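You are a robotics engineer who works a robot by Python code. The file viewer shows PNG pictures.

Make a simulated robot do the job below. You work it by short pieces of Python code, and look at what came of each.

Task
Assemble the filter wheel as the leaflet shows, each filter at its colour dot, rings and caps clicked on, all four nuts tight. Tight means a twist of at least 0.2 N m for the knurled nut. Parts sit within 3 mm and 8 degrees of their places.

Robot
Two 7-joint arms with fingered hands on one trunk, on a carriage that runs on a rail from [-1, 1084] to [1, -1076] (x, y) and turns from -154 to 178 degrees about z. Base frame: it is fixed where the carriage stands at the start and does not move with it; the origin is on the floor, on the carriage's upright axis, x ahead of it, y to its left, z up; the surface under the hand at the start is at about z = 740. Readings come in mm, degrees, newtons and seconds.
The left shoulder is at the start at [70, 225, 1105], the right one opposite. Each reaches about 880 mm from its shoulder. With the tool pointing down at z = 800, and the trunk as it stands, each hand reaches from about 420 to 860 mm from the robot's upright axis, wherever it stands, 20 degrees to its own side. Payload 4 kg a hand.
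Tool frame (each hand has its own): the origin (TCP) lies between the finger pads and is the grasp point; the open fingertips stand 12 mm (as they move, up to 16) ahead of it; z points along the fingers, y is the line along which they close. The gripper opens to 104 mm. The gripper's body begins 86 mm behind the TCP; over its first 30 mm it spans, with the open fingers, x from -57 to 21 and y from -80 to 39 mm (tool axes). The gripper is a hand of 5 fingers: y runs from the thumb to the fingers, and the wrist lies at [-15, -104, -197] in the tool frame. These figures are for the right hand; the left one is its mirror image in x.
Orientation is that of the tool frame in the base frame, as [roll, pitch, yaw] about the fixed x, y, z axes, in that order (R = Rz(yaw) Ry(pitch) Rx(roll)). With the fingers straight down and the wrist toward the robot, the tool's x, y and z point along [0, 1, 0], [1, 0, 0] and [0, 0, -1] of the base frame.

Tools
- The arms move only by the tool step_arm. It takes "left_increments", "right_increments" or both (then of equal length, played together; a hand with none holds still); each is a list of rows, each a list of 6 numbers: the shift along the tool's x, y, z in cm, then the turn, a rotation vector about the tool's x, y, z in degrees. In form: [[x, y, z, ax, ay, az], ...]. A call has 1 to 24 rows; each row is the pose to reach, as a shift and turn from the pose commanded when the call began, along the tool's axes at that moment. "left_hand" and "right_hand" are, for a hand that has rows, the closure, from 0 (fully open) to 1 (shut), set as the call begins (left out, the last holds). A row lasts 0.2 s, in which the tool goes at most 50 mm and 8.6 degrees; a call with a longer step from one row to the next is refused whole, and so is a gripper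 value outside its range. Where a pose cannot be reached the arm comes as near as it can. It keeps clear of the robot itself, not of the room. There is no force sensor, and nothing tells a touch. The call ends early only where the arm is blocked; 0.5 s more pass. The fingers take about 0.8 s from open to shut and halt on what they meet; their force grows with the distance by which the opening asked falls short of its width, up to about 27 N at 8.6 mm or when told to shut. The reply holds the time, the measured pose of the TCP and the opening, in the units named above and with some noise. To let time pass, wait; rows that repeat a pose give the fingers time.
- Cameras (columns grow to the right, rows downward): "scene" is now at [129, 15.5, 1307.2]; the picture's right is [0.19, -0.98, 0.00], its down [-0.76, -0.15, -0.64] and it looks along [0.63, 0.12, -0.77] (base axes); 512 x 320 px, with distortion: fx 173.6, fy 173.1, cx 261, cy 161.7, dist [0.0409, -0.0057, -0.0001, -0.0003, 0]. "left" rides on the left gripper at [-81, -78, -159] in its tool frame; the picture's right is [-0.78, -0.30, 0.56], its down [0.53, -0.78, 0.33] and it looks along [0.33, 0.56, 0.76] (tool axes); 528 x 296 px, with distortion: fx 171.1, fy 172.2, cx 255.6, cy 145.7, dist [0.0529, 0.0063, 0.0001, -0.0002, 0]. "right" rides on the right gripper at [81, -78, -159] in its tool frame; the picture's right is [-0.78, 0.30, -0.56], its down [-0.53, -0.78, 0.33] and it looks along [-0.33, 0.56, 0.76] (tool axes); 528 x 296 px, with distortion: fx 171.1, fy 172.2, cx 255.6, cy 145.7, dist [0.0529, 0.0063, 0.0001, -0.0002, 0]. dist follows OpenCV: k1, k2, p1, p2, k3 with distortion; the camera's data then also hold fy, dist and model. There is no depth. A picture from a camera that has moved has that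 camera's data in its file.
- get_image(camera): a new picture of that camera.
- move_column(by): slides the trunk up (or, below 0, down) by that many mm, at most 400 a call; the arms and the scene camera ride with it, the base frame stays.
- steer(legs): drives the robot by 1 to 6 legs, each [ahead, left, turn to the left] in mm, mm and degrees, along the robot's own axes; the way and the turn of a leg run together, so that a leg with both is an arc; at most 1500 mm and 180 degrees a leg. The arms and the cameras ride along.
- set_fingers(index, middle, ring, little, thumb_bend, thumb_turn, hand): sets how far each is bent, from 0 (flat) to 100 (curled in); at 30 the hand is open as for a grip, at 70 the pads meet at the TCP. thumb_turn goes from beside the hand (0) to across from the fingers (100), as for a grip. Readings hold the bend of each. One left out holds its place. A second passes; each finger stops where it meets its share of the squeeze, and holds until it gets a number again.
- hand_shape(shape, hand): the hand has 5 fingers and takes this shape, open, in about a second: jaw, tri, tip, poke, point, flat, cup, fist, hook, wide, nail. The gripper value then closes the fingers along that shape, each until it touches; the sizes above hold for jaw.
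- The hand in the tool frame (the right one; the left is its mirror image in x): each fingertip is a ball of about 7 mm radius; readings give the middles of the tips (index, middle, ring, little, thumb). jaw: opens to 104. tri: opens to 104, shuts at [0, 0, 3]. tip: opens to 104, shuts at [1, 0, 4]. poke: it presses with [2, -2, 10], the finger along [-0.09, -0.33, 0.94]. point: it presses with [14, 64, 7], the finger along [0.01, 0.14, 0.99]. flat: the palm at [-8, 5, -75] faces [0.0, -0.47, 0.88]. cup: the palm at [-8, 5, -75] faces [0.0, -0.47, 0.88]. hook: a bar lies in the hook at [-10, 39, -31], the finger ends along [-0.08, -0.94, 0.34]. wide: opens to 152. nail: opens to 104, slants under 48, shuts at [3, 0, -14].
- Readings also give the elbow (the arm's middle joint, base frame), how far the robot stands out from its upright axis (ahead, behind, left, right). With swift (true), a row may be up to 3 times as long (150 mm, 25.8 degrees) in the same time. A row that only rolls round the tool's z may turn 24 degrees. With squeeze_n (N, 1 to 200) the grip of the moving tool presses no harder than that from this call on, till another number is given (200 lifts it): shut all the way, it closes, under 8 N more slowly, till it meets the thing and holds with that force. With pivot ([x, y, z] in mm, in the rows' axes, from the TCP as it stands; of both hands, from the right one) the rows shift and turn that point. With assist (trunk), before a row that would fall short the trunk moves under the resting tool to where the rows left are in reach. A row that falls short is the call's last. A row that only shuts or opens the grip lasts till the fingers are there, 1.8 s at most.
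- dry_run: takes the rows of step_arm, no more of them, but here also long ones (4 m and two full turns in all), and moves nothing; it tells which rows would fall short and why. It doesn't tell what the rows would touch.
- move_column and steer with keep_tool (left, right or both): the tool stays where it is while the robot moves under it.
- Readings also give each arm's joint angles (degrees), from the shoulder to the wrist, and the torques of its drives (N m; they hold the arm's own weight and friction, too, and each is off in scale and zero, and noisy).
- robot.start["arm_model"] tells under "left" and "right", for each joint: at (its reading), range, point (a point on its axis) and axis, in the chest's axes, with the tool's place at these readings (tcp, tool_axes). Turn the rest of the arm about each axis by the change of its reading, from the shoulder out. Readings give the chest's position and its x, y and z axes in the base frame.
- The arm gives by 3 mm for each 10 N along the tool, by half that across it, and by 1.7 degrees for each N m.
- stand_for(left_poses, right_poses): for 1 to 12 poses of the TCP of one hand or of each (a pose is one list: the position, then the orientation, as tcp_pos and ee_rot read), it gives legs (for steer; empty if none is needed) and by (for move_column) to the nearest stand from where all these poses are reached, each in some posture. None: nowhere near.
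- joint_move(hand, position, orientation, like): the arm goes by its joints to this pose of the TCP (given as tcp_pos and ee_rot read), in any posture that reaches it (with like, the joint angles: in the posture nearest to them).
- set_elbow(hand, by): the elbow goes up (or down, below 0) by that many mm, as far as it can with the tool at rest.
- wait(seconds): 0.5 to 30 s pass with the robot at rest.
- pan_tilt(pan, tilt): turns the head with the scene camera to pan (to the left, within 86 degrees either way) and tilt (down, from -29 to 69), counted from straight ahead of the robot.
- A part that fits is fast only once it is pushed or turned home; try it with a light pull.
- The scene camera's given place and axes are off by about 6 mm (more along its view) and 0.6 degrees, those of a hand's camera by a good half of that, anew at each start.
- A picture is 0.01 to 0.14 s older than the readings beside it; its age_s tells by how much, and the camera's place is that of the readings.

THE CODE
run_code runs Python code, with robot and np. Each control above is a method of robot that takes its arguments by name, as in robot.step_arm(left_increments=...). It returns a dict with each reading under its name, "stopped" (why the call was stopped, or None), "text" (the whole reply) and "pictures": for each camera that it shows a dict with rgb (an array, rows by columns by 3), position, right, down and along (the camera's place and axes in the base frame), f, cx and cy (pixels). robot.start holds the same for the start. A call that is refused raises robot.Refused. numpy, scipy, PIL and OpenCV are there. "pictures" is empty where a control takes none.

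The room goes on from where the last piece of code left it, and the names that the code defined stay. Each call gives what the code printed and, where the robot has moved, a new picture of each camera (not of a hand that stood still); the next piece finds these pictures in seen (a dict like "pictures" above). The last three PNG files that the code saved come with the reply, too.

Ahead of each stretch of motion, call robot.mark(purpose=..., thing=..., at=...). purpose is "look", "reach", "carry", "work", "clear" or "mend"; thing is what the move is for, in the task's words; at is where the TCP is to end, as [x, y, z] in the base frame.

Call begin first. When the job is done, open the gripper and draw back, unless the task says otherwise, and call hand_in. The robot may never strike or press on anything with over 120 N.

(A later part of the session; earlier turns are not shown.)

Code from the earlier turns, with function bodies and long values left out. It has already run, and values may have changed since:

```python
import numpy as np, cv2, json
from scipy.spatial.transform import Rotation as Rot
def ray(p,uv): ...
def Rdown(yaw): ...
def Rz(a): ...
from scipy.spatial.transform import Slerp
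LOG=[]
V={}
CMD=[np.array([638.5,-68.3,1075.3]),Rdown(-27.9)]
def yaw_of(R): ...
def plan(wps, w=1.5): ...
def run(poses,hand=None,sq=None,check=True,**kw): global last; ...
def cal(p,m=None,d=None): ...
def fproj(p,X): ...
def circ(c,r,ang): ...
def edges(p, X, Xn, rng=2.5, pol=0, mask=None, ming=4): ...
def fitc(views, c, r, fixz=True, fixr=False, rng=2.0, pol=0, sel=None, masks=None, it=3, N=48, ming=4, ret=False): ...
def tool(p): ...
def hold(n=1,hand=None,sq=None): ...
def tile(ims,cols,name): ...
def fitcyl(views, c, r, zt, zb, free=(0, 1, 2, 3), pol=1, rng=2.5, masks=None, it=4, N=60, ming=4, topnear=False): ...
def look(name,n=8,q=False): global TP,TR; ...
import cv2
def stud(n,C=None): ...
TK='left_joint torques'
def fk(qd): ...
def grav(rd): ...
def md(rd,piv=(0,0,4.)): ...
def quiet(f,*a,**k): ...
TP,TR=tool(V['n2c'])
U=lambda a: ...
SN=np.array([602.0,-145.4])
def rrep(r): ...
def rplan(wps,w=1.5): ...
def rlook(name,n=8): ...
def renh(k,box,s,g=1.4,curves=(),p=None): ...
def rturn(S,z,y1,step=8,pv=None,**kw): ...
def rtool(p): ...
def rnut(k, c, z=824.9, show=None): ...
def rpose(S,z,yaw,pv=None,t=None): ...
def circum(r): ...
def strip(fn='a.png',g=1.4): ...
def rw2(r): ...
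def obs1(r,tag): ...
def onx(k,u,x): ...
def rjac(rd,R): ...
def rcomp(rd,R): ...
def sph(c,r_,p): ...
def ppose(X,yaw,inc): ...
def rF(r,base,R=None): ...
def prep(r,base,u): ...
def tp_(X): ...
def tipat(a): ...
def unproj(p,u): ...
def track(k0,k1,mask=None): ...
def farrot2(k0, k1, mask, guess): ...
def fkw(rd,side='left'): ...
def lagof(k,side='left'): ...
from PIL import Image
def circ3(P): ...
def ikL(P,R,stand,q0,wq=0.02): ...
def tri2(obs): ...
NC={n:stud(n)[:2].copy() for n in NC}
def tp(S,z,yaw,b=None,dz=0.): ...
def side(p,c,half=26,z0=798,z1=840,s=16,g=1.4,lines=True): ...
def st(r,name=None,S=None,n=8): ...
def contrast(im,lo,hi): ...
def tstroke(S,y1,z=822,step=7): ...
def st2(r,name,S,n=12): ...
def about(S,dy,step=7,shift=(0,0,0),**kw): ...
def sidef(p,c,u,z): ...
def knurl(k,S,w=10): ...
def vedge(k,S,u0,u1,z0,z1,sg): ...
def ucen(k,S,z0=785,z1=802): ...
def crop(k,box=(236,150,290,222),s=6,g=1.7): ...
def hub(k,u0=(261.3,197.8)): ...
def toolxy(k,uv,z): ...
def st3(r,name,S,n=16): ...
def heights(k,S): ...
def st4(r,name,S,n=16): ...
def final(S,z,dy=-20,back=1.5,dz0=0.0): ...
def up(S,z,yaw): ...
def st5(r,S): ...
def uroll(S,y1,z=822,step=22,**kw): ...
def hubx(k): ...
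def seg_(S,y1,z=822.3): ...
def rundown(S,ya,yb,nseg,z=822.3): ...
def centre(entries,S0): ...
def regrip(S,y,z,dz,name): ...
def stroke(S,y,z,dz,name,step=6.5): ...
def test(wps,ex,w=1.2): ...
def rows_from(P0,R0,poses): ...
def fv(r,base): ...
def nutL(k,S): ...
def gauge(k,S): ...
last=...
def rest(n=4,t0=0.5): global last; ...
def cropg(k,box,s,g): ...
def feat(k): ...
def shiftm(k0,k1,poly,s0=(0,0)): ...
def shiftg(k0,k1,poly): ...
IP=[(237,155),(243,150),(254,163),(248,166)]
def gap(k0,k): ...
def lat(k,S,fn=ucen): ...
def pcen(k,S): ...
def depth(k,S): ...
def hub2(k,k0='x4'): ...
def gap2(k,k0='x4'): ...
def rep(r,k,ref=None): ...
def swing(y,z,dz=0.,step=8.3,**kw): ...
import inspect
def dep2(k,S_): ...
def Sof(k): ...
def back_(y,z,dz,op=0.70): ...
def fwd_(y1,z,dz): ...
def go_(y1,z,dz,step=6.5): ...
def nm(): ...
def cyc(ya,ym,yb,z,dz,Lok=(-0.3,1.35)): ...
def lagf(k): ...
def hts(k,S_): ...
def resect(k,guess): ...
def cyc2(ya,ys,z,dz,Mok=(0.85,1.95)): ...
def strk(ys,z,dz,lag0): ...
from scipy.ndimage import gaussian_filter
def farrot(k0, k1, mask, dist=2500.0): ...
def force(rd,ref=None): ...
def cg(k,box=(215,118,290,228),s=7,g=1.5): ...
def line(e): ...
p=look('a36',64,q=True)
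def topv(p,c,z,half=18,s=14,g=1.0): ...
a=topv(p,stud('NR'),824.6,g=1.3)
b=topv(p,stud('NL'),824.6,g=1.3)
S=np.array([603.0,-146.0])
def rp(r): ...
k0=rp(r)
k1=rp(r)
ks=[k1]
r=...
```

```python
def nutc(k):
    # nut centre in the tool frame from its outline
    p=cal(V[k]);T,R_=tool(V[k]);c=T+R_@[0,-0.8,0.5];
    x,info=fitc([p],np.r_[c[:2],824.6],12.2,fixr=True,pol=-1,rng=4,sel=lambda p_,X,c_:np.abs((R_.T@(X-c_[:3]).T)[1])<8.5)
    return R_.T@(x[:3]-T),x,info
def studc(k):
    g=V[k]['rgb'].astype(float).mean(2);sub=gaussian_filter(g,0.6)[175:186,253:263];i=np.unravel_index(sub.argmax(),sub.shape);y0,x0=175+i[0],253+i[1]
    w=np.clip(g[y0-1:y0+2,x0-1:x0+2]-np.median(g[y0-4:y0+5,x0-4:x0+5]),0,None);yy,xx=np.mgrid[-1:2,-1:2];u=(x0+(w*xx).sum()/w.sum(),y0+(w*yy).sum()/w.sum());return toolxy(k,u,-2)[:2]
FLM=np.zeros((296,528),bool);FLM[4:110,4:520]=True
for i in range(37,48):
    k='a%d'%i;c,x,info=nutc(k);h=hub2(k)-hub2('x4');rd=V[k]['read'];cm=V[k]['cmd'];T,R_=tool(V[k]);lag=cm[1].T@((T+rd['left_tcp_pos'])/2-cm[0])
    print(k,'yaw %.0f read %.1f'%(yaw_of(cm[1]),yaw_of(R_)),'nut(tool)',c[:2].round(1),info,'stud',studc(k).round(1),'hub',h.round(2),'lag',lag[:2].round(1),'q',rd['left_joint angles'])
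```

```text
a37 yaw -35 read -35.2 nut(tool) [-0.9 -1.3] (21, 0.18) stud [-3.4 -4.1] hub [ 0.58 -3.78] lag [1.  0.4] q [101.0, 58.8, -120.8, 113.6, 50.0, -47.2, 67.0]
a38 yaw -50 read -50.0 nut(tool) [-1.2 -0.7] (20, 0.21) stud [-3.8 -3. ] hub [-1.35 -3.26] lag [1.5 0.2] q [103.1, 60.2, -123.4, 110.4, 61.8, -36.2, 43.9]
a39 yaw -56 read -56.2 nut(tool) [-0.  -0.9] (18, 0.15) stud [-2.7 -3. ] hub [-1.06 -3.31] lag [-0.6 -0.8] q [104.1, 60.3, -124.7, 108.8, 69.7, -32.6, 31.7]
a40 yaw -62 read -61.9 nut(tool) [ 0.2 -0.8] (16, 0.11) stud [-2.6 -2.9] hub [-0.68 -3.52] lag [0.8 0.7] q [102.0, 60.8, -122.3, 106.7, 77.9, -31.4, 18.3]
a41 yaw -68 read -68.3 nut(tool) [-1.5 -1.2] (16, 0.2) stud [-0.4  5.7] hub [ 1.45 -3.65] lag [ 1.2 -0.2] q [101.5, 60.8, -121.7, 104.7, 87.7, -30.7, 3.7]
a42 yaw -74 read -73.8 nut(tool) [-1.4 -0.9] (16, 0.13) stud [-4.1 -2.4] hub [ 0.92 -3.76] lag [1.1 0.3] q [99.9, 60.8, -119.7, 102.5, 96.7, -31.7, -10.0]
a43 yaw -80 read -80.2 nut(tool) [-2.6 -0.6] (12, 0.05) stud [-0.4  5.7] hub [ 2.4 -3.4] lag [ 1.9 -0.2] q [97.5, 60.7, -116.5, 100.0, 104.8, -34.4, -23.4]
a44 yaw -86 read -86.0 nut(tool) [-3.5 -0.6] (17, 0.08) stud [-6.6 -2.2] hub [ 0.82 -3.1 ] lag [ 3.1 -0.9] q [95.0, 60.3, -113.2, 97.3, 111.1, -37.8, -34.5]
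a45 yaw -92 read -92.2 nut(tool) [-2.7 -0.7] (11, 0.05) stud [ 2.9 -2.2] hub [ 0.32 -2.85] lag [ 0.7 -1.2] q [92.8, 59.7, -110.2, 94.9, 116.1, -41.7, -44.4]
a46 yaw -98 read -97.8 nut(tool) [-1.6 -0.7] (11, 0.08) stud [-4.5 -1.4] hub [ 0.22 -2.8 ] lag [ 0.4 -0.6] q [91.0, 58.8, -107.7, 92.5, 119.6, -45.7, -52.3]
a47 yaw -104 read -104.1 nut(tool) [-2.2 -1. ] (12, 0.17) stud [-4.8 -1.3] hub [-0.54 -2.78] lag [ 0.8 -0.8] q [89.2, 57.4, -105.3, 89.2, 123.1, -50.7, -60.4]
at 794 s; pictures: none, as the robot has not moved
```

```python
def unwrap(k,c,r=12.4,z0=815.5,z1=826.5,az=None,span=70,s=4,sz=10):
    p=cal(V[k]);d=p['position'][:2]-c[:2];a0=np.degrees(np.arctan2(d[1],d[0])) if az is None else az
    A=np.arange(a0-span,a0+span,1/s);Z=np.arange(z1,z0,-1/sz);AA,ZZ=np.meshgrid(np.radians(A),Z)
    X=np.c_[c[0]+r*np.cos(AA).ravel(),c[1]+r*np.sin(AA).ravel(),ZZ.ravel()];uv=fproj(p,X).astype(np.float32)
    im=cv2.remap(V[k]['rgb'].astype(np.float32).mean(2),uv[:,0].reshape(AA.shape),uv[:,1].reshape(AA.shape),cv2.INTER_LANCZOS4);return im,A,Z
ims=[]
for i in range(37,48):
    k='a%d'%i;c=nutc(k)[1];im,A,Z=unwrap(k,c,az=160,span=110)
    h=im-gaussian_filter(im,(0,24));o=np.clip(128+h*5,0,255).astype(np.uint8);o=np.repeat(o[...,None],3,2).copy();cv2.putText(o,k,(2,14),0,0.5,(255,255,0),1);ims.append(o)
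tile(ims,1,'a.png')
ims=[]
for k,c in (('a19',np.array([605.3,-147.8])),('a20',np.array([605.7,-149.4])),('a22',np.array([605.2,-149.4])),('a23',np.array([604.9,-150.3])),('a35',np.array([605.2,-149.4]))):
    im,A,Z=unwrap(k,c,span=80);h=im-gaussian_filter(im,(0,24));o=np.clip(128+h*10,0,255).astype(np.uint8);o=np.repeat(o[...,None],3,2).copy();cv2.putText(o,k,(2,14),0,0.5,(255,255,0),1);ims.append(o)
    pr=h[25:80].mean(0)[120:-120];f=np.arange(16,64);sp=[abs((pr*np.hanning(len(pr))*np.exp(1j*n*np.radians(A[120:-120]))).sum()) for n in f];print(k,f[np.argsort(sp)[::-1][:4]],np.round(np.sort(sp)[::-1][:4]))
tile(ims,1,'b.png')
```

```text
a19 [30 31 29 32] [55. 54. 53. 50.]
a20 [27 26 28 25] [79. 78. 76. 70.]
a22 [26 27 25 28] [176. 174. 166. 163.]
a23 [25 26 24 27] [259. 257. 248. 241.]
a35 [25 24 26 23] [130. 129. 122. 120.]
at 794 s; pictures: a.png, b.png
```

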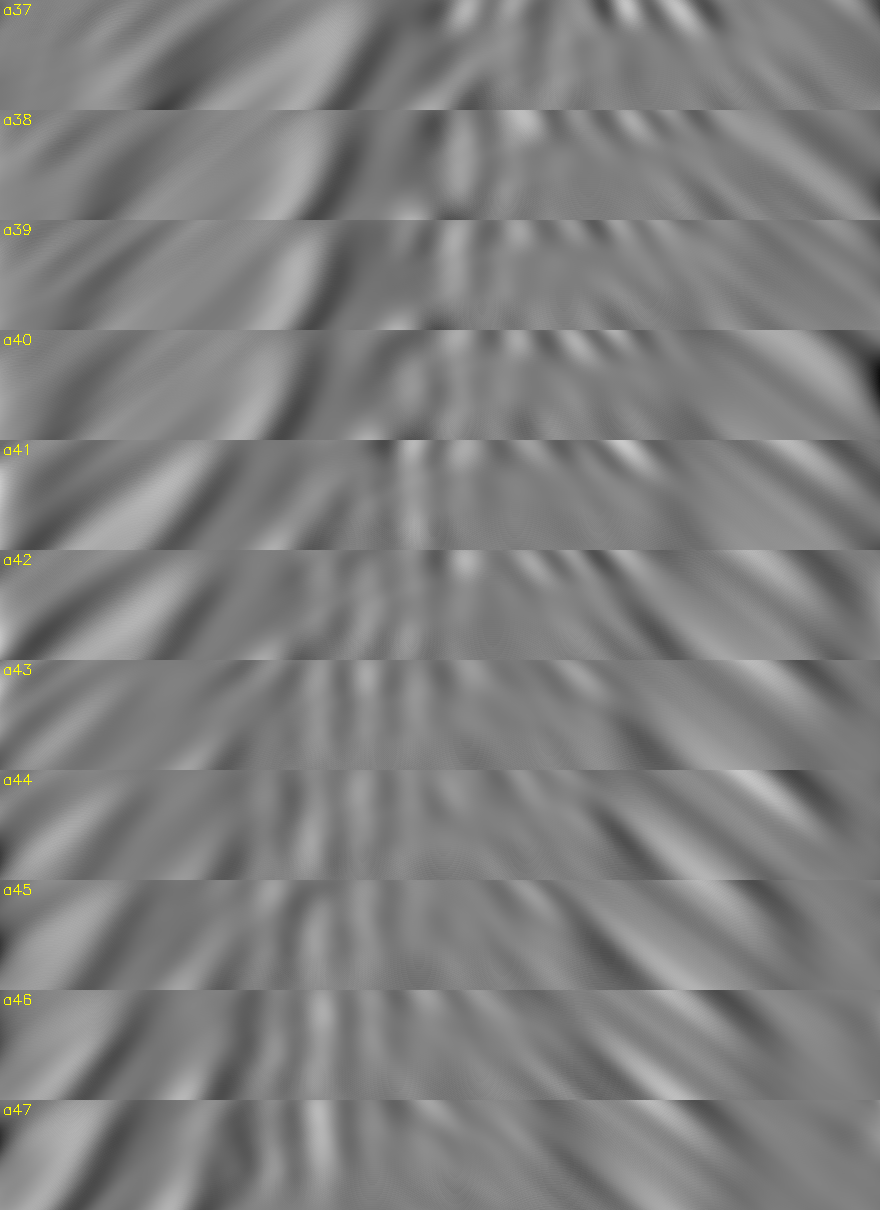

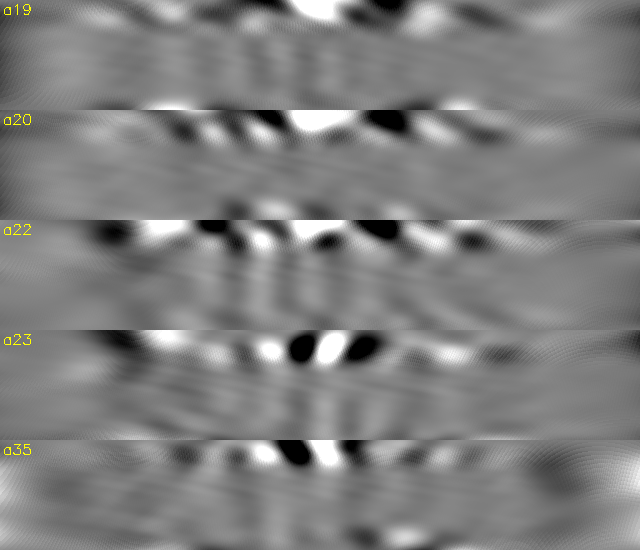

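```python
WR=np.array([15.,-104,-197])
def Ru(u,psi):
    a=Rdown(0)@(u/np.linalg.norm(u));b=np.array([0,0,-1.]);v=np.cross(a,b);return Rz(psi)@Rot.from_rotvec(v/np.linalg.norm(v)*np.arccos(a@b)).as_matrix()@Rdown(0)
tipg=np.array([2.,103,-17]);u=tipg-WR
print(last['left_joint angles'],last['trunk travel left (down, up)'],last['chest position'],last['chest axes'])
for n in ('NR','FR','FL','NL'):
    o=[]
    for psi in (60,30,0,-30,-60,-90,-120,-150):
        R_=Ru(u,psi);P_=np.r_[NC[n],826]-R_@tipg
        ps=[(CMD[0]+[0,0,60],CMD[1]),(P_+[0,0,40],R_),(P_,R_),(P_-[0,0,25],R_)]
        d=robot.dry_run(left_increments=rows_from(CMD[0],CMD[1],ps));o.append((psi,d['text'].startswith('every row') or d['text'][25:110]))
    print(n,*o,sep='\n   ')
```

```text
[89.2, 57.4, -105.3, 89.2, 123.1, -50.7, -60.4] [-613.0, 327.0] [-0.1, -110.7, 1117.6] [[0.8842, -0.4671, -0.0002], [0.4671, 0.8842, 0.0], [0.0001, -0.0001, 1.0]]
NR
   (60, True)
   (30, True)
   (0, True)
   (-30, True)
   (-60, True)
   (-90, True)
   (-120, True)
   (-150, True)
FR
   (60, True)
   (30, True)
   (0, True)
   (-30, True)
   (-60, True)
   (-90, True)
   (-120, True)
   (-150, True)
FL
   (60, True)
   (30, True)
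   (0, True)
   (-30, True)
   (-60, True)
   (-90, True)
   (-120, True)
   (-150, True)
NL
   (60, True)
   (30, True)
   (0, True)
   (-30, True)
   (-60, True)
   (-90, True)
   (-120, True)
   (-150, True)
at 794 s; pictures: scene
```

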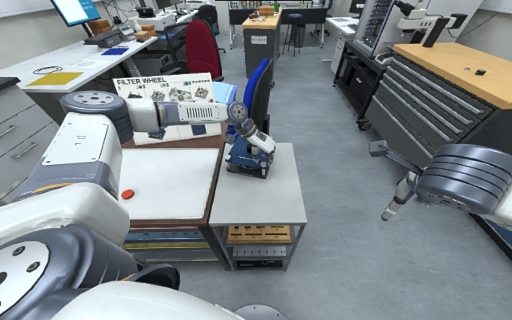

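```python
R_=Ru(u,-60);P_=np.r_[NC['NR'],866]-R_@tipg
robot.mark(purpose='reach',thing='near-right knurled nut',at=[float(v) for v in P_-[0,0,38]])
P0,R0=CMD[0].copy(),CMD[1].copy()
ps=[(P0,R0)]+plan([(P0+[0,0,28],R0,14),(P_,R_,40,8)])
print(len(ps));r=quiet(run,ps,0.64,200)
r=robot.set_fingers(index=0,middle=0,ring=100,little=100,thumb_bend=60,thumb_turn=100,hand='left');last=r
print(r['left_fingertips'],r['left_bend'],r['left_joint angles'],r['stopped'])
ft=np.array(r['left_fingertips']);print(np.array(r['left_tcp_pos'])+ft@CMD[1].T)
k=nm();p=look(k,24,q=True)
Image.fromarray(cv2.resize(np.clip(p['rgb']*1.3,0,255).astype(np.uint8)[40:200,150:330],None,fx=6,fy=6,interpolation=cv2.INTER_CUBIC)).save('a.png')
```

```text
13
[[-10.1, 79.6, -8.7], [10.1, 10.9, -18.3], [24.6, -9.7, -62.0], [35.7, -9.2, -66.6], [0.3, -21.2, 3.7]] [16.0, 76.0, 100.0, 100.0, 47.0, 100.0] [116.8, 42.8, -124.4, 93.5, 108.0, -86.5, 9.1] None
[[ 583.5  -132.36  878.32]
 [ 580.57  -90.81  937.36]
 [ 600.8  -101.9   982.21]
 [ 612.24  -99.96  985.38]
 [ 553.46  -62.72  946.67]]
at 799 s; pictures: scene, left, a.png
```

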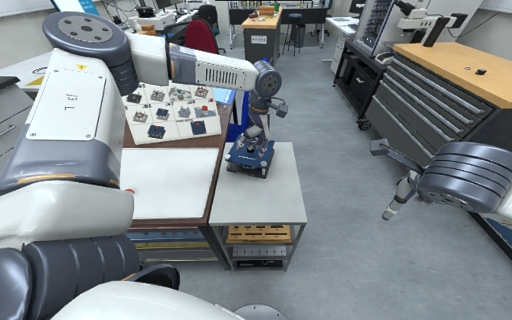

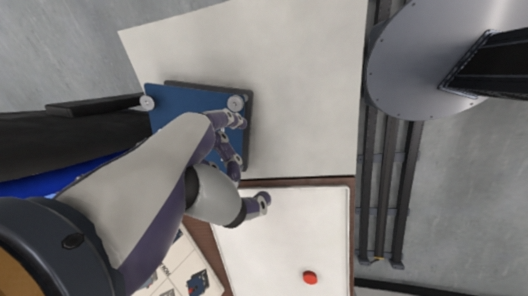

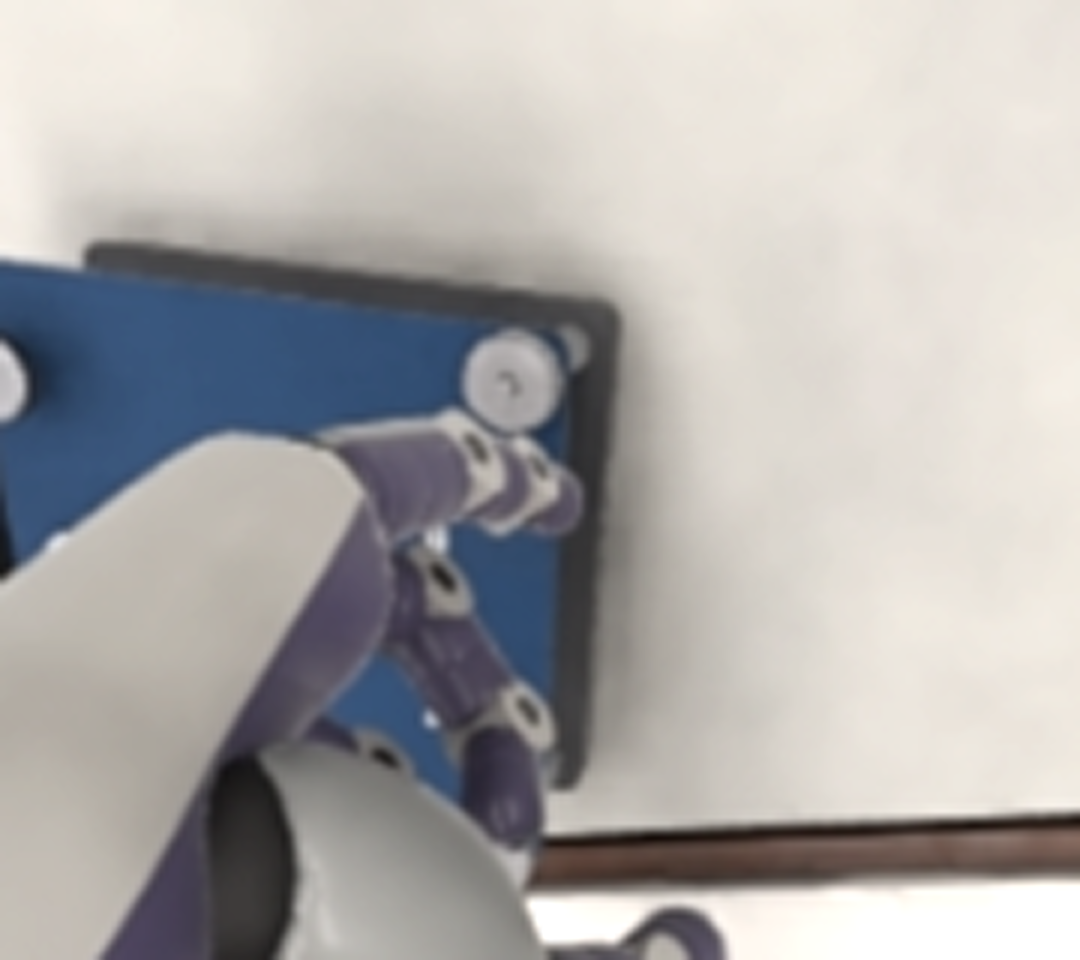

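```python
r=robot.wait(seconds=1.0);last=r
print(r['time_s'],r['left_fingertips'],r['left_bend'],r['stopped'])
ft=np.array(r['left_fingertips']);print(np.array(r['left_tcp_pos'])+ft@CMD[1].T)
k=nm();p=look(k,24,q=True)
Image.fromarray(cv2.resize(np.clip(p['rgb']*1.3,0,255).astype(np.uint8)[60:180,170:300],None,fx=8,fy=8,interpolation=cv2.INTER_CUBIC)).save('a.png')
```

```text
799.8 [[-11.3, 93.6, -19.6], [9.9, 49.4, -5.4], [24.6, -9.7, -62.0], [35.7, -9.2, -66.6], [0.3, -21.2, 3.7]] [3.0, 40.0, 100.0, 100.0, 50.0, 100.0] None
[[ 590.97 -148.12  874.86]
 [ 589.43 -103.66  899.87]
 [ 600.8  -101.9   982.21]
 [ 612.24  -99.96  985.38]
 [ 553.46  -62.72  946.67]]
at 800 s; pictures: scene, left, a.png
```

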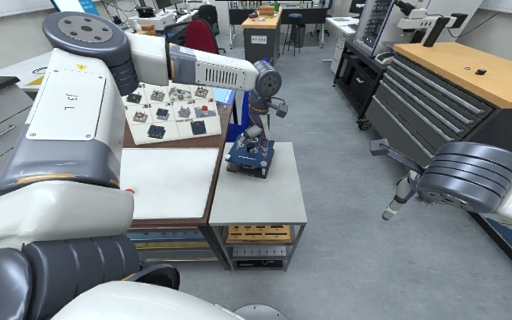

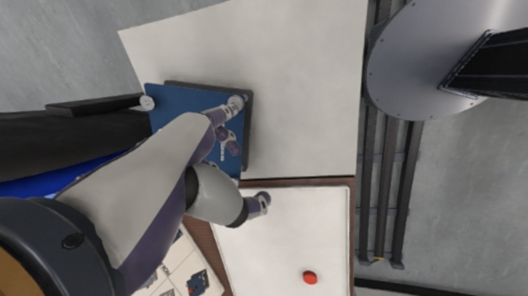

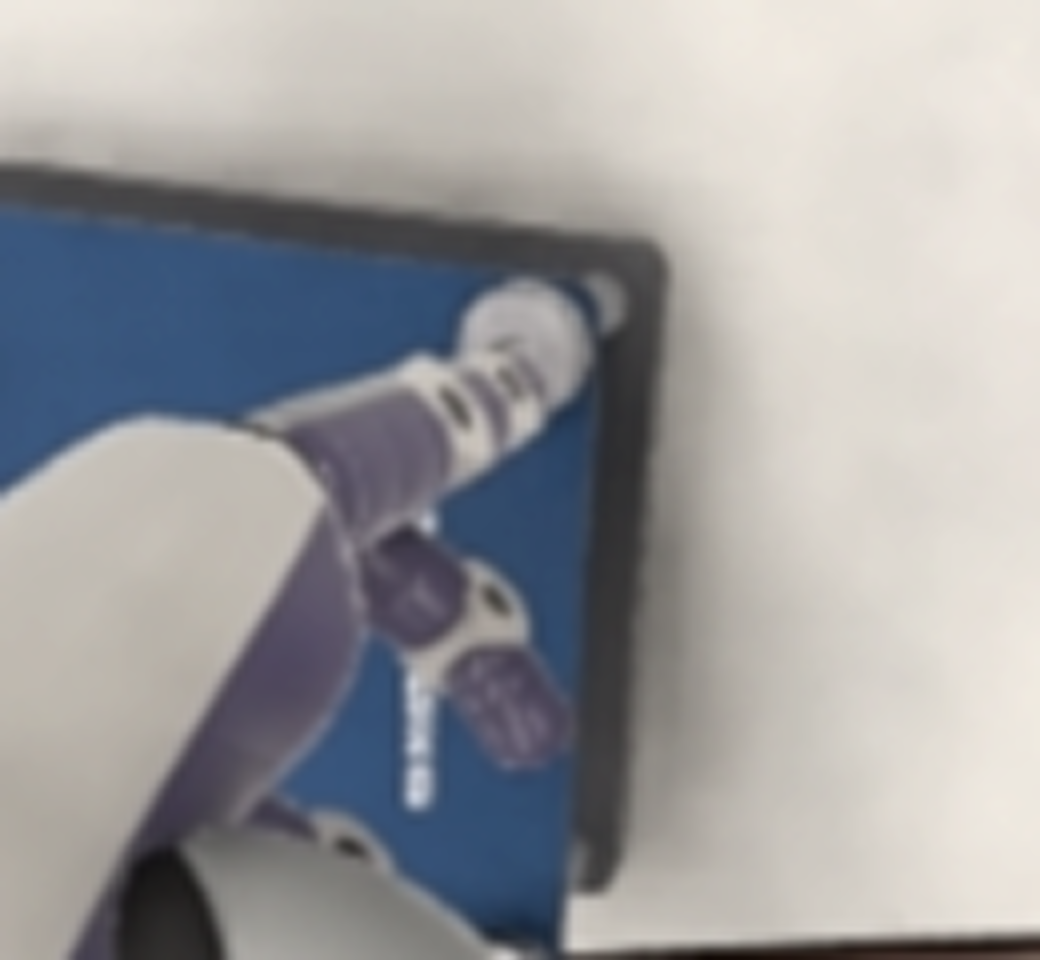

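```python
tipg=np.array([-0.8,97,-22.]);u=tipg-WR;R_=Ru(u,-60);P_=np.r_[NC['NR'],855]-R_@tipg
P0,R0=CMD[0].copy(),CMD[1].copy();sl=Slerp([0,1],Rot.from_matrix([R0,R_]))
r=quiet(run,[(P0+(P_-P0)*f,sl(f).as_matrix()) for f in (0.1,0.28,0.5,0.72,0.9,1.0)])
print(r['time_s'],r['left_fingertips'],r['left_bend'],r['stopped'])
ft=np.array(r['left_fingertips']);print(np.array(r['left_tcp_pos'])+ft@CMD[1].T)
k=nm();p=look(k,24,q=True)
Image.fromarray(cv2.resize(np.clip(p['rgb']*1.3,0,255).astype(np.uint8)[70:150,190:280],None,fx=12,fy=12,interpolation=cv2.INTER_CUBIC)).save('a.png')
```

```text
801.6 [[-11.9, 95.4, -25.2], [10.1, 91.0, -9.1], [24.6, -9.7, -62.0], [35.7, -9.2, -66.6], [0.3, -21.2, 3.7]] [0.0, 11.0, 100.0, 100.0, 60.0, 100.0] None
[[ 594.54 -152.68  857.29]
 [ 607.07 -128.8   851.35]
 [ 601.54 -101.97  962.7 ]
 [ 612.95 -100.1   966.  ]
 [ 554.8   -62.35  926.85]]
at 802 s; pictures: scene, left, a.png
```

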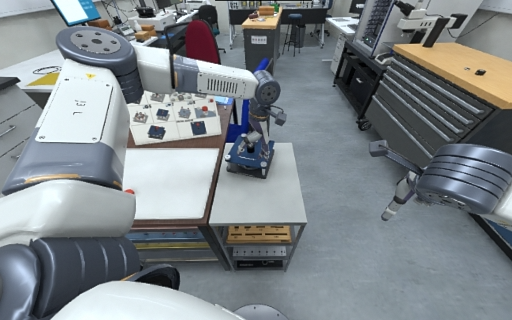

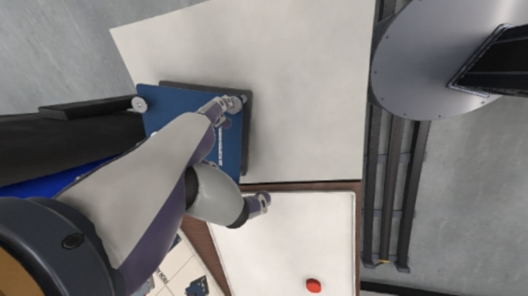

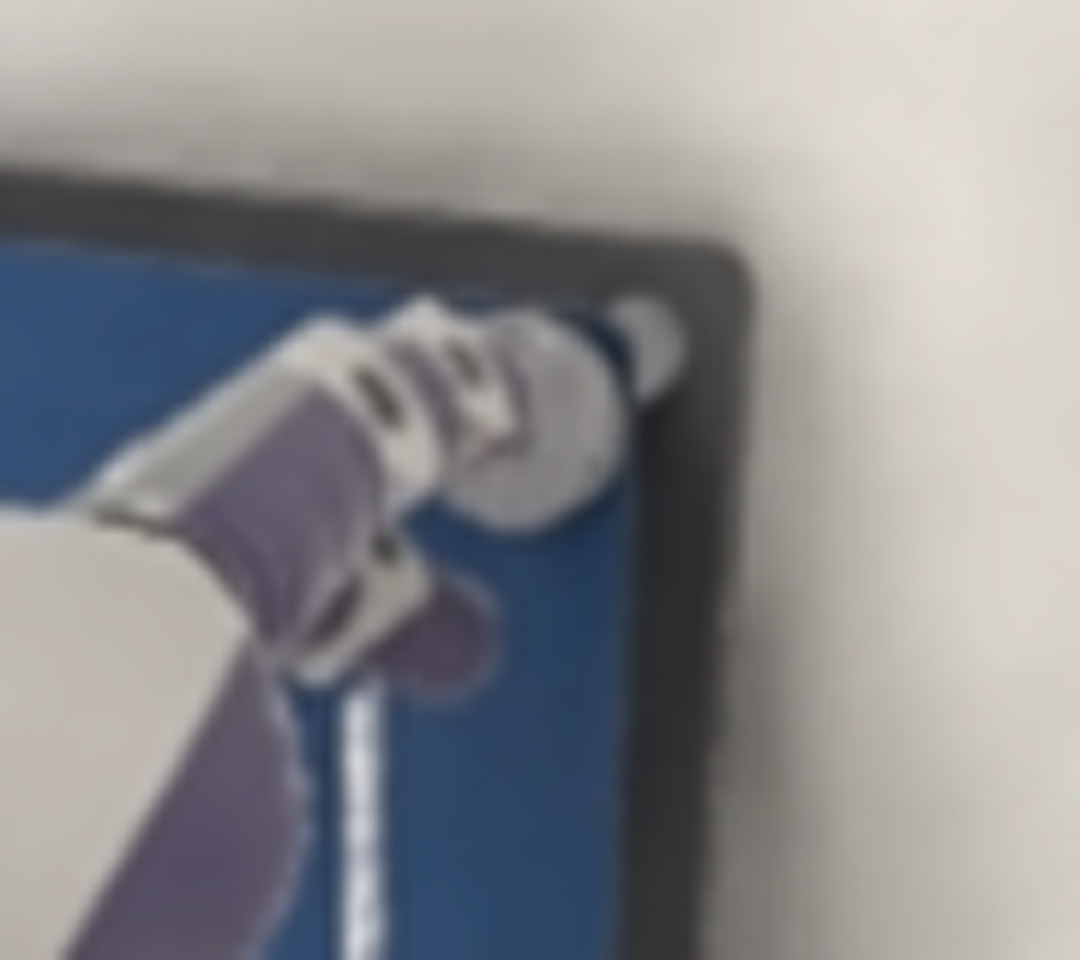

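```python
def toolyz(k,uv,x):
    p=cal(V[k]);a,b=tool(V[k]);v=b.T@ray(p,np.array([uv]))[0];o=b.T@(p['position']-a);return o+v*(x-o[0])/v[0]
k='a50'
for nme,uv,x in (('PIP hub',(190+378/12-0.5,70+392/12-0.5),-19.5),('DIP hub',(190+465/12-0.5,70+360/12-0.5),-19.),('MCP seam',(190+140/12-0.5,70+520/12-0.5),-19.)):
    print(nme,[toolyz(k,uv,xx).round(1) for xx in (x-2,x,x+2)])
T,R_=tool(V[k]);p=cal(V[k]);ft=np.array(V[k]['read']['left_fingertips']);print(fproj(p,T+ft@R_.T))
k='a48'
for nme,uv,x in (('PIP hub',(150+478/6-0.5,40+447/6-0.5),-19.),('DIP hub',(150+538/6-0.5,40+467/6-0.5),-18.)):
    print(nme,[toolyz(k,uv,xx).round(1) for xx in (x-2,x,x+2)])
k='zb2'
for nme,uv,x in (('PIP hub',(215+(1190-1050)/7-0.5,118+122/7-0.5),-11.),):
    print(nme,[toolyz(k,uv,xx).round(1) for xx in (x-2,x,x+2)])
print(force(V['a50']['read']),force(V['a49']['read']),V['a50']['read'][TK])
```

```text
PIP hub [array([-21.5,  62.6, -57. ]), array([-19.5,  67.1, -53.8]), array([-17.5,  71.7, -50.6])]
DIP hub [array([-21. ,  81.6, -40.2]), array([-19. ,  86.7, -36.5]), array([-17. ,  91.8, -32.7])]
MCP seam [array([-21. ,  26.8, -86.3]), array([-19. ,  30.1, -84.1]), array([-17. ,  33.4, -81.9])]
[[228.78 103.54]
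 [225.7  122.04]
 [192.39 191.56]
 [178.28 196.59]
 [263.05 199.63]]
PIP hub [array([-21. ,  52.6, -47.8]), array([-19. ,  56.7, -44.4]), array([-17. ,  60.9, -40.9])]
DIP hub [array([-20. ,  62.6, -27. ]), array([-18. ,  67. , -22.9]), array([-16. ,  71.4, -18.8])]
PIP hub [array([-13. ,  36.8, -36.2]), array([-11. ,  40. , -32.8]), array([ -9. ,  43.3, -29.4])]
(array([0.64, 0.25, 0.78]), array([ 0.53, -0.66, -0.21,  0.39, -0.08,  0.  ,  0.03])) (array([ 0.34, -0.23,  0.5 ]), array([ 0.73, -1.7 , -0.56,  0.02, -0.03, -0.02,  0.03])) [14.47, -2.62, 9.33, -1.84, -0.09, -0.07, 0.12]
at 802 s; pictures: none, as the robot has not moved
```

```python
from scipy.optimize import nnls
def jac(rd,pt_tool=(0,0,0)):
    ax,pt,tcp,Rt_=fk(rd['left_joint angles']);Rw=Rot.from_euler('xyz',rd['left_ee_rot'],degrees=True).as_matrix();M=Rw@Rt_.T
    X=tcp+Rt_@np.array(pt_tool,float);return np.array([M@np.cross(ax[i],X-pt[i]) for i in range(7)]).T/1000,(M@ax.T)
A=[];b=[];used=[]
ts=(189.4,190.3,210.7,224.5,250.0,284.4,294.7,299.4,300.2,302.7,378.9,379.3,380.0,665.5,666.4,667.2,670.0,670.5,673.6,683.8,688.2,693.5,704.7,740.7,745.8)
for e in LOG:
    rd=e['r']
    if not any(abs(rd['time_s']-t)<0.06 for t in ts):continue
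    c=e['cmd'];F=c[1]@force(rd)[0];Jv,Jw=jac(rd);tau=Jv.T@F;lag=np.array(rd['left_tcp_pos'])-c[0];Rw=Rot.from_euler('xyz',rd['left_ee_rot'],degrees=True).as_matrix();dr=Rot.from_matrix(Rw@c[1].T).as_rotvec()
    A+=[Jv*tau*1000/0.8,Jw*tau*57.3/0.2];b+=[lag/0.8,dr*57.3/0.2];used.append((rd['time_s'],F,lag,dr*57.3,Jv,Jw,tau))
A=np.concatenate(A);b=np.concatenate(b);cj,_=nnls(A,b);print('compliance deg/Nm',(cj*57.3).round(3),np.sqrt(np.diag(np.linalg.inv(A.T@A))).round(5)*57.3,np.std(A@cj-b))
for t,F,lag,dr,Jv,Jw,tau in used:print(t,'F',F.round(1),'lag',lag.round(1),(Jv@(cj*tau)*1000).round(1),'rot',dr.round(2),(Jw@(cj*tau)*57.3).round(2))
```

```text
compliance deg/Nm [0.04 0.04 0.09 0.13 0.09 0.04 0.1 ] [0.01 0.01 0.02 0.01 0.06 0.06 0.29] 1.6670670070221745
189.4 F [-1.7 -1.   7.9] lag [-0.4 -1.4  5.6] [ 0.8 -2.5  3.4] rot [-0.11  0.09 -0.2 ] [-0.34 -0.24 -0.12]
190.3 F [ 0.2 -1.6 10.9] lag [ 0.3 -3.1  9. ] [ 2.3 -3.   5.4] rot [-0.36 -0.44  0.  ] [-0.49 -0.45 -0.05]
210.7 F [-0.3  0.5  5.9] lag [ 0.3 -0.5  3.9] [ 1.5 -1.   2.9] rot [-0.33 -0.37  0.1 ] [-0.24 -0.25  0.04]
224.5 F [ 0.6 -0.2  9.6] lag [ 1.4 -0.2  4.7] [ 1.8 -1.3  2.7] rot [-0.06 -0.29  0.1 ] [-0.23 -0.3   0.06]
250.0 F [-0.5  2.   6.7] lag [ 0.5 -0.8  3.5] [ 1.6 -0.9  2.6] rot [-0.18 -0.26 -0.1 ] [-0.23 -0.23  0.06]
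284.4 F [-1.1 -0.2  8.5] lag [ 0.5 -1.7  5.9] [ 1.5 -1.8  3.2] rot [-0.25 -0.19 -0.1 ] [-0.29 -0.32 -0.05]
294.7 F [ 1.6  0.8 -7.7] lag [-0.9 -0.2  0.2] [-1.3  0.1 -1.6] rot [-0.11  0.2  -0.26] [ 0.05  0.26 -0.02]
299.4 F [ 0.  -0.2 -5.2] lag [ 0.4 -2.2 -0.2] [-0.8  0.6 -2. ] rot [-0.   -0.13  0.18] [ 0.17  0.2  -0.01]
300.2 F [ 0.2 -0.4 -5.6] lag [ 0.6 -1.3  0.2] [-0.9  0.6 -2.1] rot [0.2  0.1  0.02] [ 0.17  0.2  -0.02]
302.7 F [ 0.4 -0.7 -6. ] lag [ 1.2 -0.6  0.2] [-1.   0.6 -2.2] rot [0.2  0.25 0.07] [ 0.18  0.21 -0.03]
378.9 F [-6.4  5.1  5.6] lag [-3.1  0.3  4.2] [-0.4  0.3  0.4] rot [ 0.23 -0.05  0.31] [-0.02 -0.01  0.03]
379.3 F [-9.7  5.8  9.8] lag [-4.4 -1.3  5.3] [-0.7 -0.8  1.5] rot [ 0.16 -0.06  0.24] [-0.14 -0.09 -0.1 ]
380.0 F [-12.8   5.2  11.7] lag [-6.3 -0.7  6.6] [-1.9 -2.3  1.9] rot [ 0.02 -0.1   0.1 ] [-0.25 -0.05 -0.3 ]
665.5 F [-2.2  0.7  5.2] lag [ 0.  -0.5  2.8] [ 0.5 -0.6  1.8] rot [ 0.08 -0.14  0.03] [-0.05 -0.17 -0.05]
666.4 F [-1.3  1.1 -6.6] lag [ 0.9  1.6 -0.7] [-0.9  1.4 -3.1] rot [ 0.02  0.12 -0.13] [0.13 0.32 0.15]
670.0 F [-1.1  1.1 11.5] lag [0.5 1.2 6.8] [ 1.6 -1.2  4.5] rot [ 0.21 -0.49  0.09] [-0.11 -0.46 -0.11]
683.8 F [-4.  -4.5 -1.2] lag [-1.8 -2.1 -0.8] [-1.9 -3.2 -0.6] rot [-0.06  0.09 -0.31] [-0.15  0.11 -0.39]
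688.2 F [ 4.4 10.3 -0. ] lag [ 2.5  6.7 -0. ] [ 3.   6.8 -0.7] rot [ 0.11 -0.18  0.32] [ 0.42 -0.03  0.79]
693.5 F [ 1.1  3.5 -1.2] lag [ 2.5  4.3 -0.6] [ 0.7  2.3 -0.9] rot [-0.08 -0.14  0.13] [0.17 0.06 0.26]
704.7 F [-2.1 -6.1 -1.2] lag [-1.2 -2.3 -1. ] [-1.7 -3.7 -0. ] rot [-0.07  0.28 -0.34] [-0.21  0.05 -0.43]
740.7 F [-4.6 -1.7  1.7] lag [-1.3 -1.5  0.6] [-1.2 -2.2  0.5] rot [ 0.1  -0.04 -0.11] [-0.15 -0.01 -0.27]
745.8 F [ -6.3 -11.3   0.3] lag [-3.2 -8.6  0.6] [-3.4 -7.5  0.8] rot [-0.53  0.29 -0.69] [-0.46  0.02 -0.87]
at 802 s; pictures: none, as the robot has not moved
```

```python
TI=np.array([-11.9,95.4,-25.2])
def pk(C,psi,gam):
    # pose with the index ball's centre at C, finger leaning by gam so that it pushes toward heading psi
    R_=Rot.from_rotvec(-U(psi+90)*np.radians(gam)).as_matrix()@Ru(TI-WR,psi);return np.array(C,float)-R_@TI,R_
print(pk([0,0,0],0,15)[1]@((TI-WR)/np.linalg.norm(TI-WR)))
r=robot.set_fingers(middle=70,hand='left');last=r
S=NC['NR'].copy();PSI=-60.;GAM=13.;RHO=10.2
C=np.r_[S,0]+RHO*U(PSI+90)-3.0*U(PSI)+[0,0,835.5]
P1,R1=pk(C,PSI,GAM);robot.mark(purpose='reach',thing='near-right knurled nut',at=[float(v) for v in P1])
r=quiet(run,plan([(P1+[0,0,6],R1,20,4),(P1,R1,6)]))
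print(r['time_s'],r['left_fingertips'],r['left_bend'],r['left_joint angles'])
k=nm();p=look(k,32,q=True);ft=np.array(r['left_fingertips']);print('tip',TP+TR@ft[0],np.array(r['left_tcp_pos'])+CMD[1]@ft[0],C,'F',(CMD[1]@force(r)[0]).round(1))
def ov(k,pts=(),box=(205,80,265,130),s=16,g=1.3):
    im=crop(k,box,s,g).copy();p=cal(V[k])
    for X,col in pts:
        for q in fproj(p,X):cv2.circle(im,(int((q[0]-box[0]+0.5)*s),int((q[1]-box[1]+0.5)*s)),2,col,-1)
    return im
an=np.linspace(0,6.28,40)
Image.fromarray(ov(k,[(circ(np.r_[S,824.6],12.2,an),(255,0,255)),(np.array([TP+TR@ft[0],np.r_[S,827.5]]),(255,255,0))])).save('a.png')
```

```text
[ 0.26 -0.   -0.97]
804.5 [[-11.9, 95.4, -25.2], [11.1, 7.9, 4.5], [24.6, -9.7, -62.0], [35.7, -9.2, -66.6], [0.3, -21.2, 3.7]] [0.0, 70.0, 100.0, 100.0, 50.0, 100.0] [111.7, 54.5, -123.0, 103.7, 92.5, -73.5, 12.5]
tip [ 609.91 -137.25  835.59] [ 611.32 -136.47  835.93] [ 610.33 -138.3   835.5 ] F [-0.3  0.2 -0.1]
at 804 s; pictures: scene, left, a.png
```

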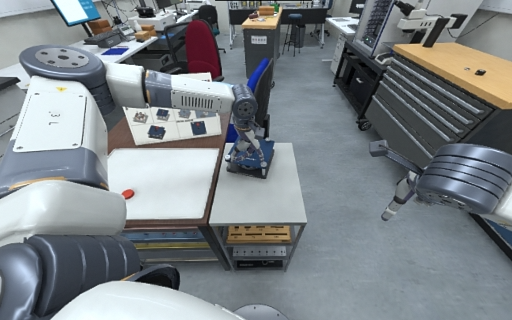

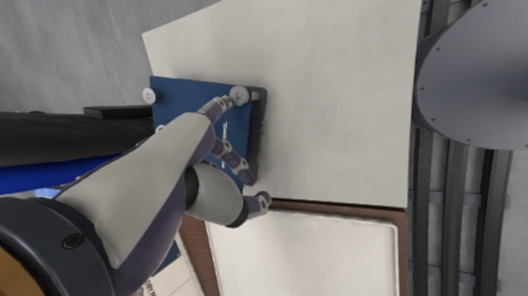

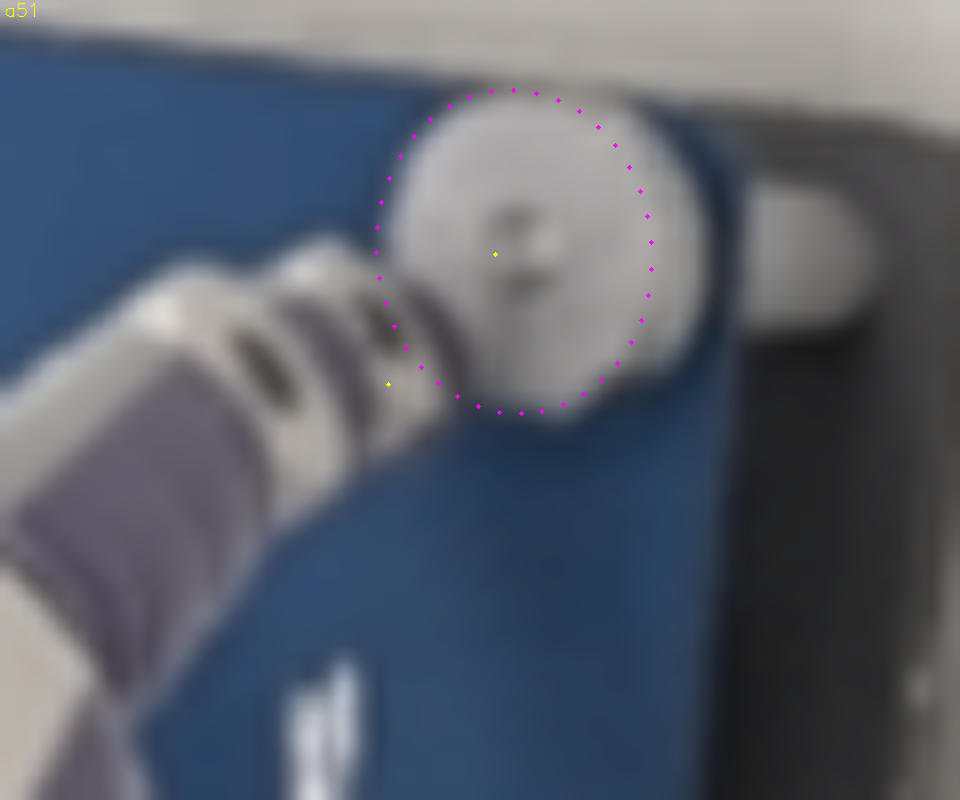

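```python
def nfit(k,S_):
    p=cal(V[k]);T,R_=tool(V[k]);tp_=T+R_@TI;d=S_-p['position'][:2];d/=np.linalg.norm(d)
    def sel(p_,X,c):
        uv=fproj(p_,X);ut=fproj(p_,tp_[None])[0];return ((X[:,:2]-c[:2])@d>-1.5)&(np.linalg.norm(uv-ut,axis=1)>9)
    x,info=fitc([p],np.r_[S_,824.6],12.2,fixr=True,pol=-1,rng=2.5,sel=sel,N=72)
    return x[:2],info
def nfit2(k,S_,rr=12.2):
    p=cal(V[k]);T,R_=tool(V[k]);tp_=T+R_@TI;m=np.zeros((296,528),np.uint8);ut=fproj(p,tp_[None])[0];cv2.line(m,(int(ut[0]),int(ut[1])),(205,116),1,17)
    x,info,_=fitcyl([p],S_,rr,824.4,816.6,free=(0,1),pol=-1,masks=[m>0],N=72,ming=8);return x[:2],info
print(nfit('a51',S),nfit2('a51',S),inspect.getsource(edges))
```

```text
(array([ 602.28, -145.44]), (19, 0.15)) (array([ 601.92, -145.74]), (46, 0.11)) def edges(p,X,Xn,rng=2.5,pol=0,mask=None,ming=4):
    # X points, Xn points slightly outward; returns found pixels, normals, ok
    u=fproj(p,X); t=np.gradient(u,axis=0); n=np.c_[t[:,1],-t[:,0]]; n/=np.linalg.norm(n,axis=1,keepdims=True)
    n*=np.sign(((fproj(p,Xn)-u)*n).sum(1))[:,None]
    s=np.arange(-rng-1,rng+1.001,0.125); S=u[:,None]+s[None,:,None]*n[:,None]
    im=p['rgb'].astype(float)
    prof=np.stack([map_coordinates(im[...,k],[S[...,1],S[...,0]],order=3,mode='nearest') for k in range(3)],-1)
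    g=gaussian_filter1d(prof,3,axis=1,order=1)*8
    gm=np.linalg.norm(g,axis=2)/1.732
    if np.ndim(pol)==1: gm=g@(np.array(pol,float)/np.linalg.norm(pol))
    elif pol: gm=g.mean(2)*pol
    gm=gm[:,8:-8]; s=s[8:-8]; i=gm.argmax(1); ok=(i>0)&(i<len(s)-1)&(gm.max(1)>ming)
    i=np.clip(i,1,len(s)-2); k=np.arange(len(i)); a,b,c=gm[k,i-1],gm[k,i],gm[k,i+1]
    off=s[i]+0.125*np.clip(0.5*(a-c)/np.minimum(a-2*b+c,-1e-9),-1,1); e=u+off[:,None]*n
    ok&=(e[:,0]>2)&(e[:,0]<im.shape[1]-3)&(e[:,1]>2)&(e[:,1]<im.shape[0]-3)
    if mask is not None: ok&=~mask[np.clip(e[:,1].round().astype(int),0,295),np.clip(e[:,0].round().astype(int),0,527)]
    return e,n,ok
at 804 s; pictures: none, as the robot has not moved
```

```python
ER=U(PSI+90);ET=U(PSI)
C0=C-0.9*ER+0.8*ET;C0[2]=831.6      # commanded ball centre at first touch
def at(dn,dt,dr=0.,spin=0.):
    Cc=C0+[0,0,-dn]+dt*ET+dr*ER;P_,R_=pk(Cc,PSI+spin,GAM);return P_,R_
F0=CMD[1]@force(last)[0]
def st(r,n=24):
    global SN
    k=nm();p=look(k,n,q=True);ft=np.array(r['left_fingertips']);Jv,Jw=jac(r,ft[0]);dt=np.array(r[TK])-grav(r)-DT0
    w=1/np.array([0.5,0.5,0.3,0.3,0.12,0.12,0.1]);F=-np.linalg.lstsq(Jv.T*w[:,None],dt*w,rcond=None)[0];res=dt+Jv.T@F
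    F4=-np.linalg.lstsq(Jv.T[:4],dt[:4],rcond=None)[0]
    SN,info=nfit2(k,SN);tip=TP+TR@ft[0];d=tip-np.r_[SN,0];lag=(TP+r['left_tcp_pos'])/2-CMD[0]
    print('%s t %.1f  V %.1f Ft %.1f Fr %.1f (arm only %.1f %.1f %.1f) | tip r %.1f t %.1f z %.1f | lag z %.1f t %.1f r %.1f'%(k,r['time_s'],F[2],-F@ET,-F@ER,F4[2],-F4@ET,-F4@ER,d@ER,d@ET,tip[2],lag[2],lag@ET,lag@ER),'nut',SN.round(1),info,'ix',ft[0].tolist(),r['left_bend'][0],'res',res.round(2))
    return k,F,d
DT0=np.array(last[TK])-grav(last);SN=np.array([602.0,-145.6])
robot.mark(purpose='work',thing='near-right knurled nut',at=[float(v) for v in at(30,12)[0]])
r=quiet(run,[at(-1.5,0),at(1.5,0.2),at(5,1.0),at(8,1.6),at(8,1.6)]);k,F,d=st(r)
def show_(ks):tile([ov(k,[(circ(np.r_[nfit2(k,SN)[0],824.4],12.2,an),(255,0,255))],(208,82,258,124),11) for k in ks],3,'a.png')
show_(['a51',k])
```

```text
a52 t 805.9  V 12.0 Ft 6.4 Fr -0.2 (arm only 9.9 4.4 -0.7) | tip r 10.1 t -0.4 z 830.2 | lag z 5.3 t -0.1 r -0.1 nut [ 603.4 -145.3] (44, 0.13) ix [-10.6, 95.2, -23.4] 0.0 res [ 0.83 -0.09 -0.39  0.32 -0.06  0.04  0.01]
at 806 s; pictures: scene, left, a.png
```

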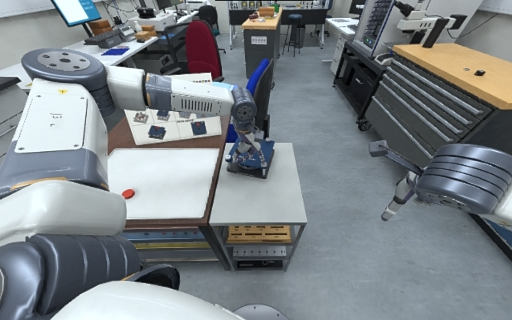

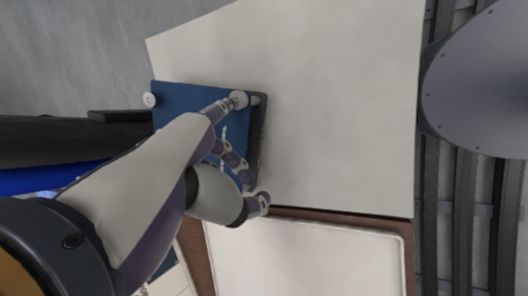

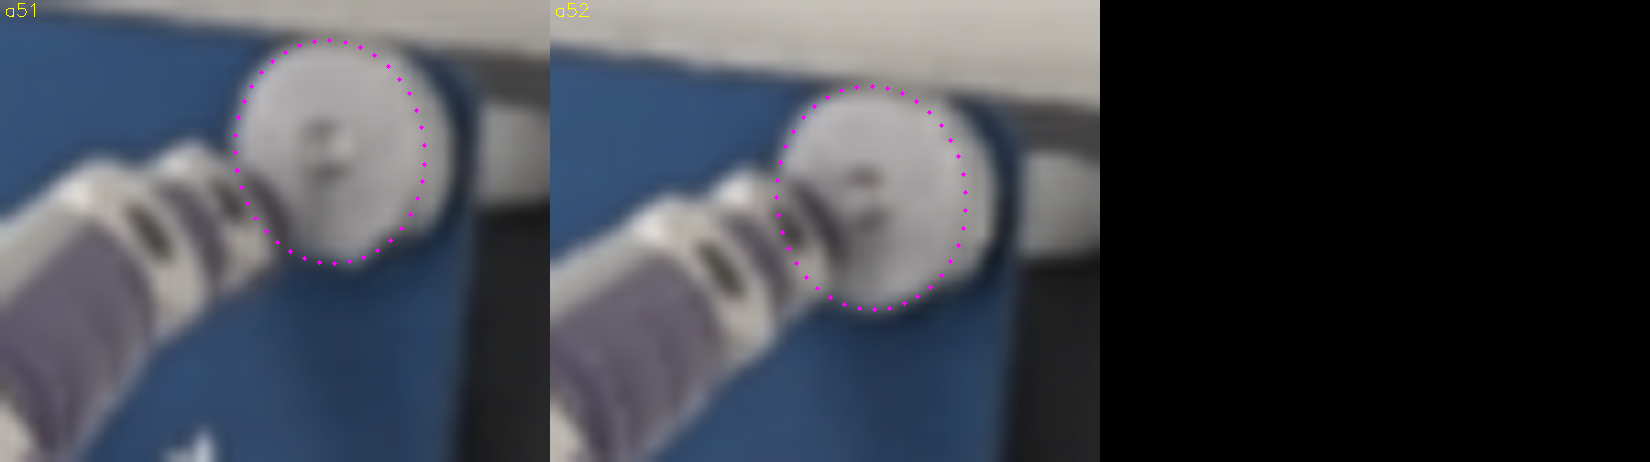

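```python
r=quiet(run,[at(11,1.2),at(14.5,0.7),at(18,0.2),at(18,0.2)]);k,F,d=st(r);show_(['a51','a52',k]);print(r[TK],r['text'][:100])
```

```text
a53 t 807.3  V 3.9 Ft -1.1 Fr -4.5 (arm only 1.9 -3.5 -5.6) | tip r 13.8 t 0.9 z 818.9 | lag z 2.6 t -0.3 r 1.9 nut [ 599.6 -144.4] (47, 0.1) ix [-11.0, 96.8, -26.4] 0.0 res [ 0.28  0.09 -0.09  0.65 -0.15  0.01  0.12]
[10.18, -4.51, 7.64, 1.04, 0.69, -0.01, -0.08] time_s: 807.3
left_tcp_pos: [576.5, -55.9, 853.0]
left_ee_rot: [-144.7, -6.3, 29.3]
left_gripper_wid
at 808 s; pictures: scene, left, a.png
```

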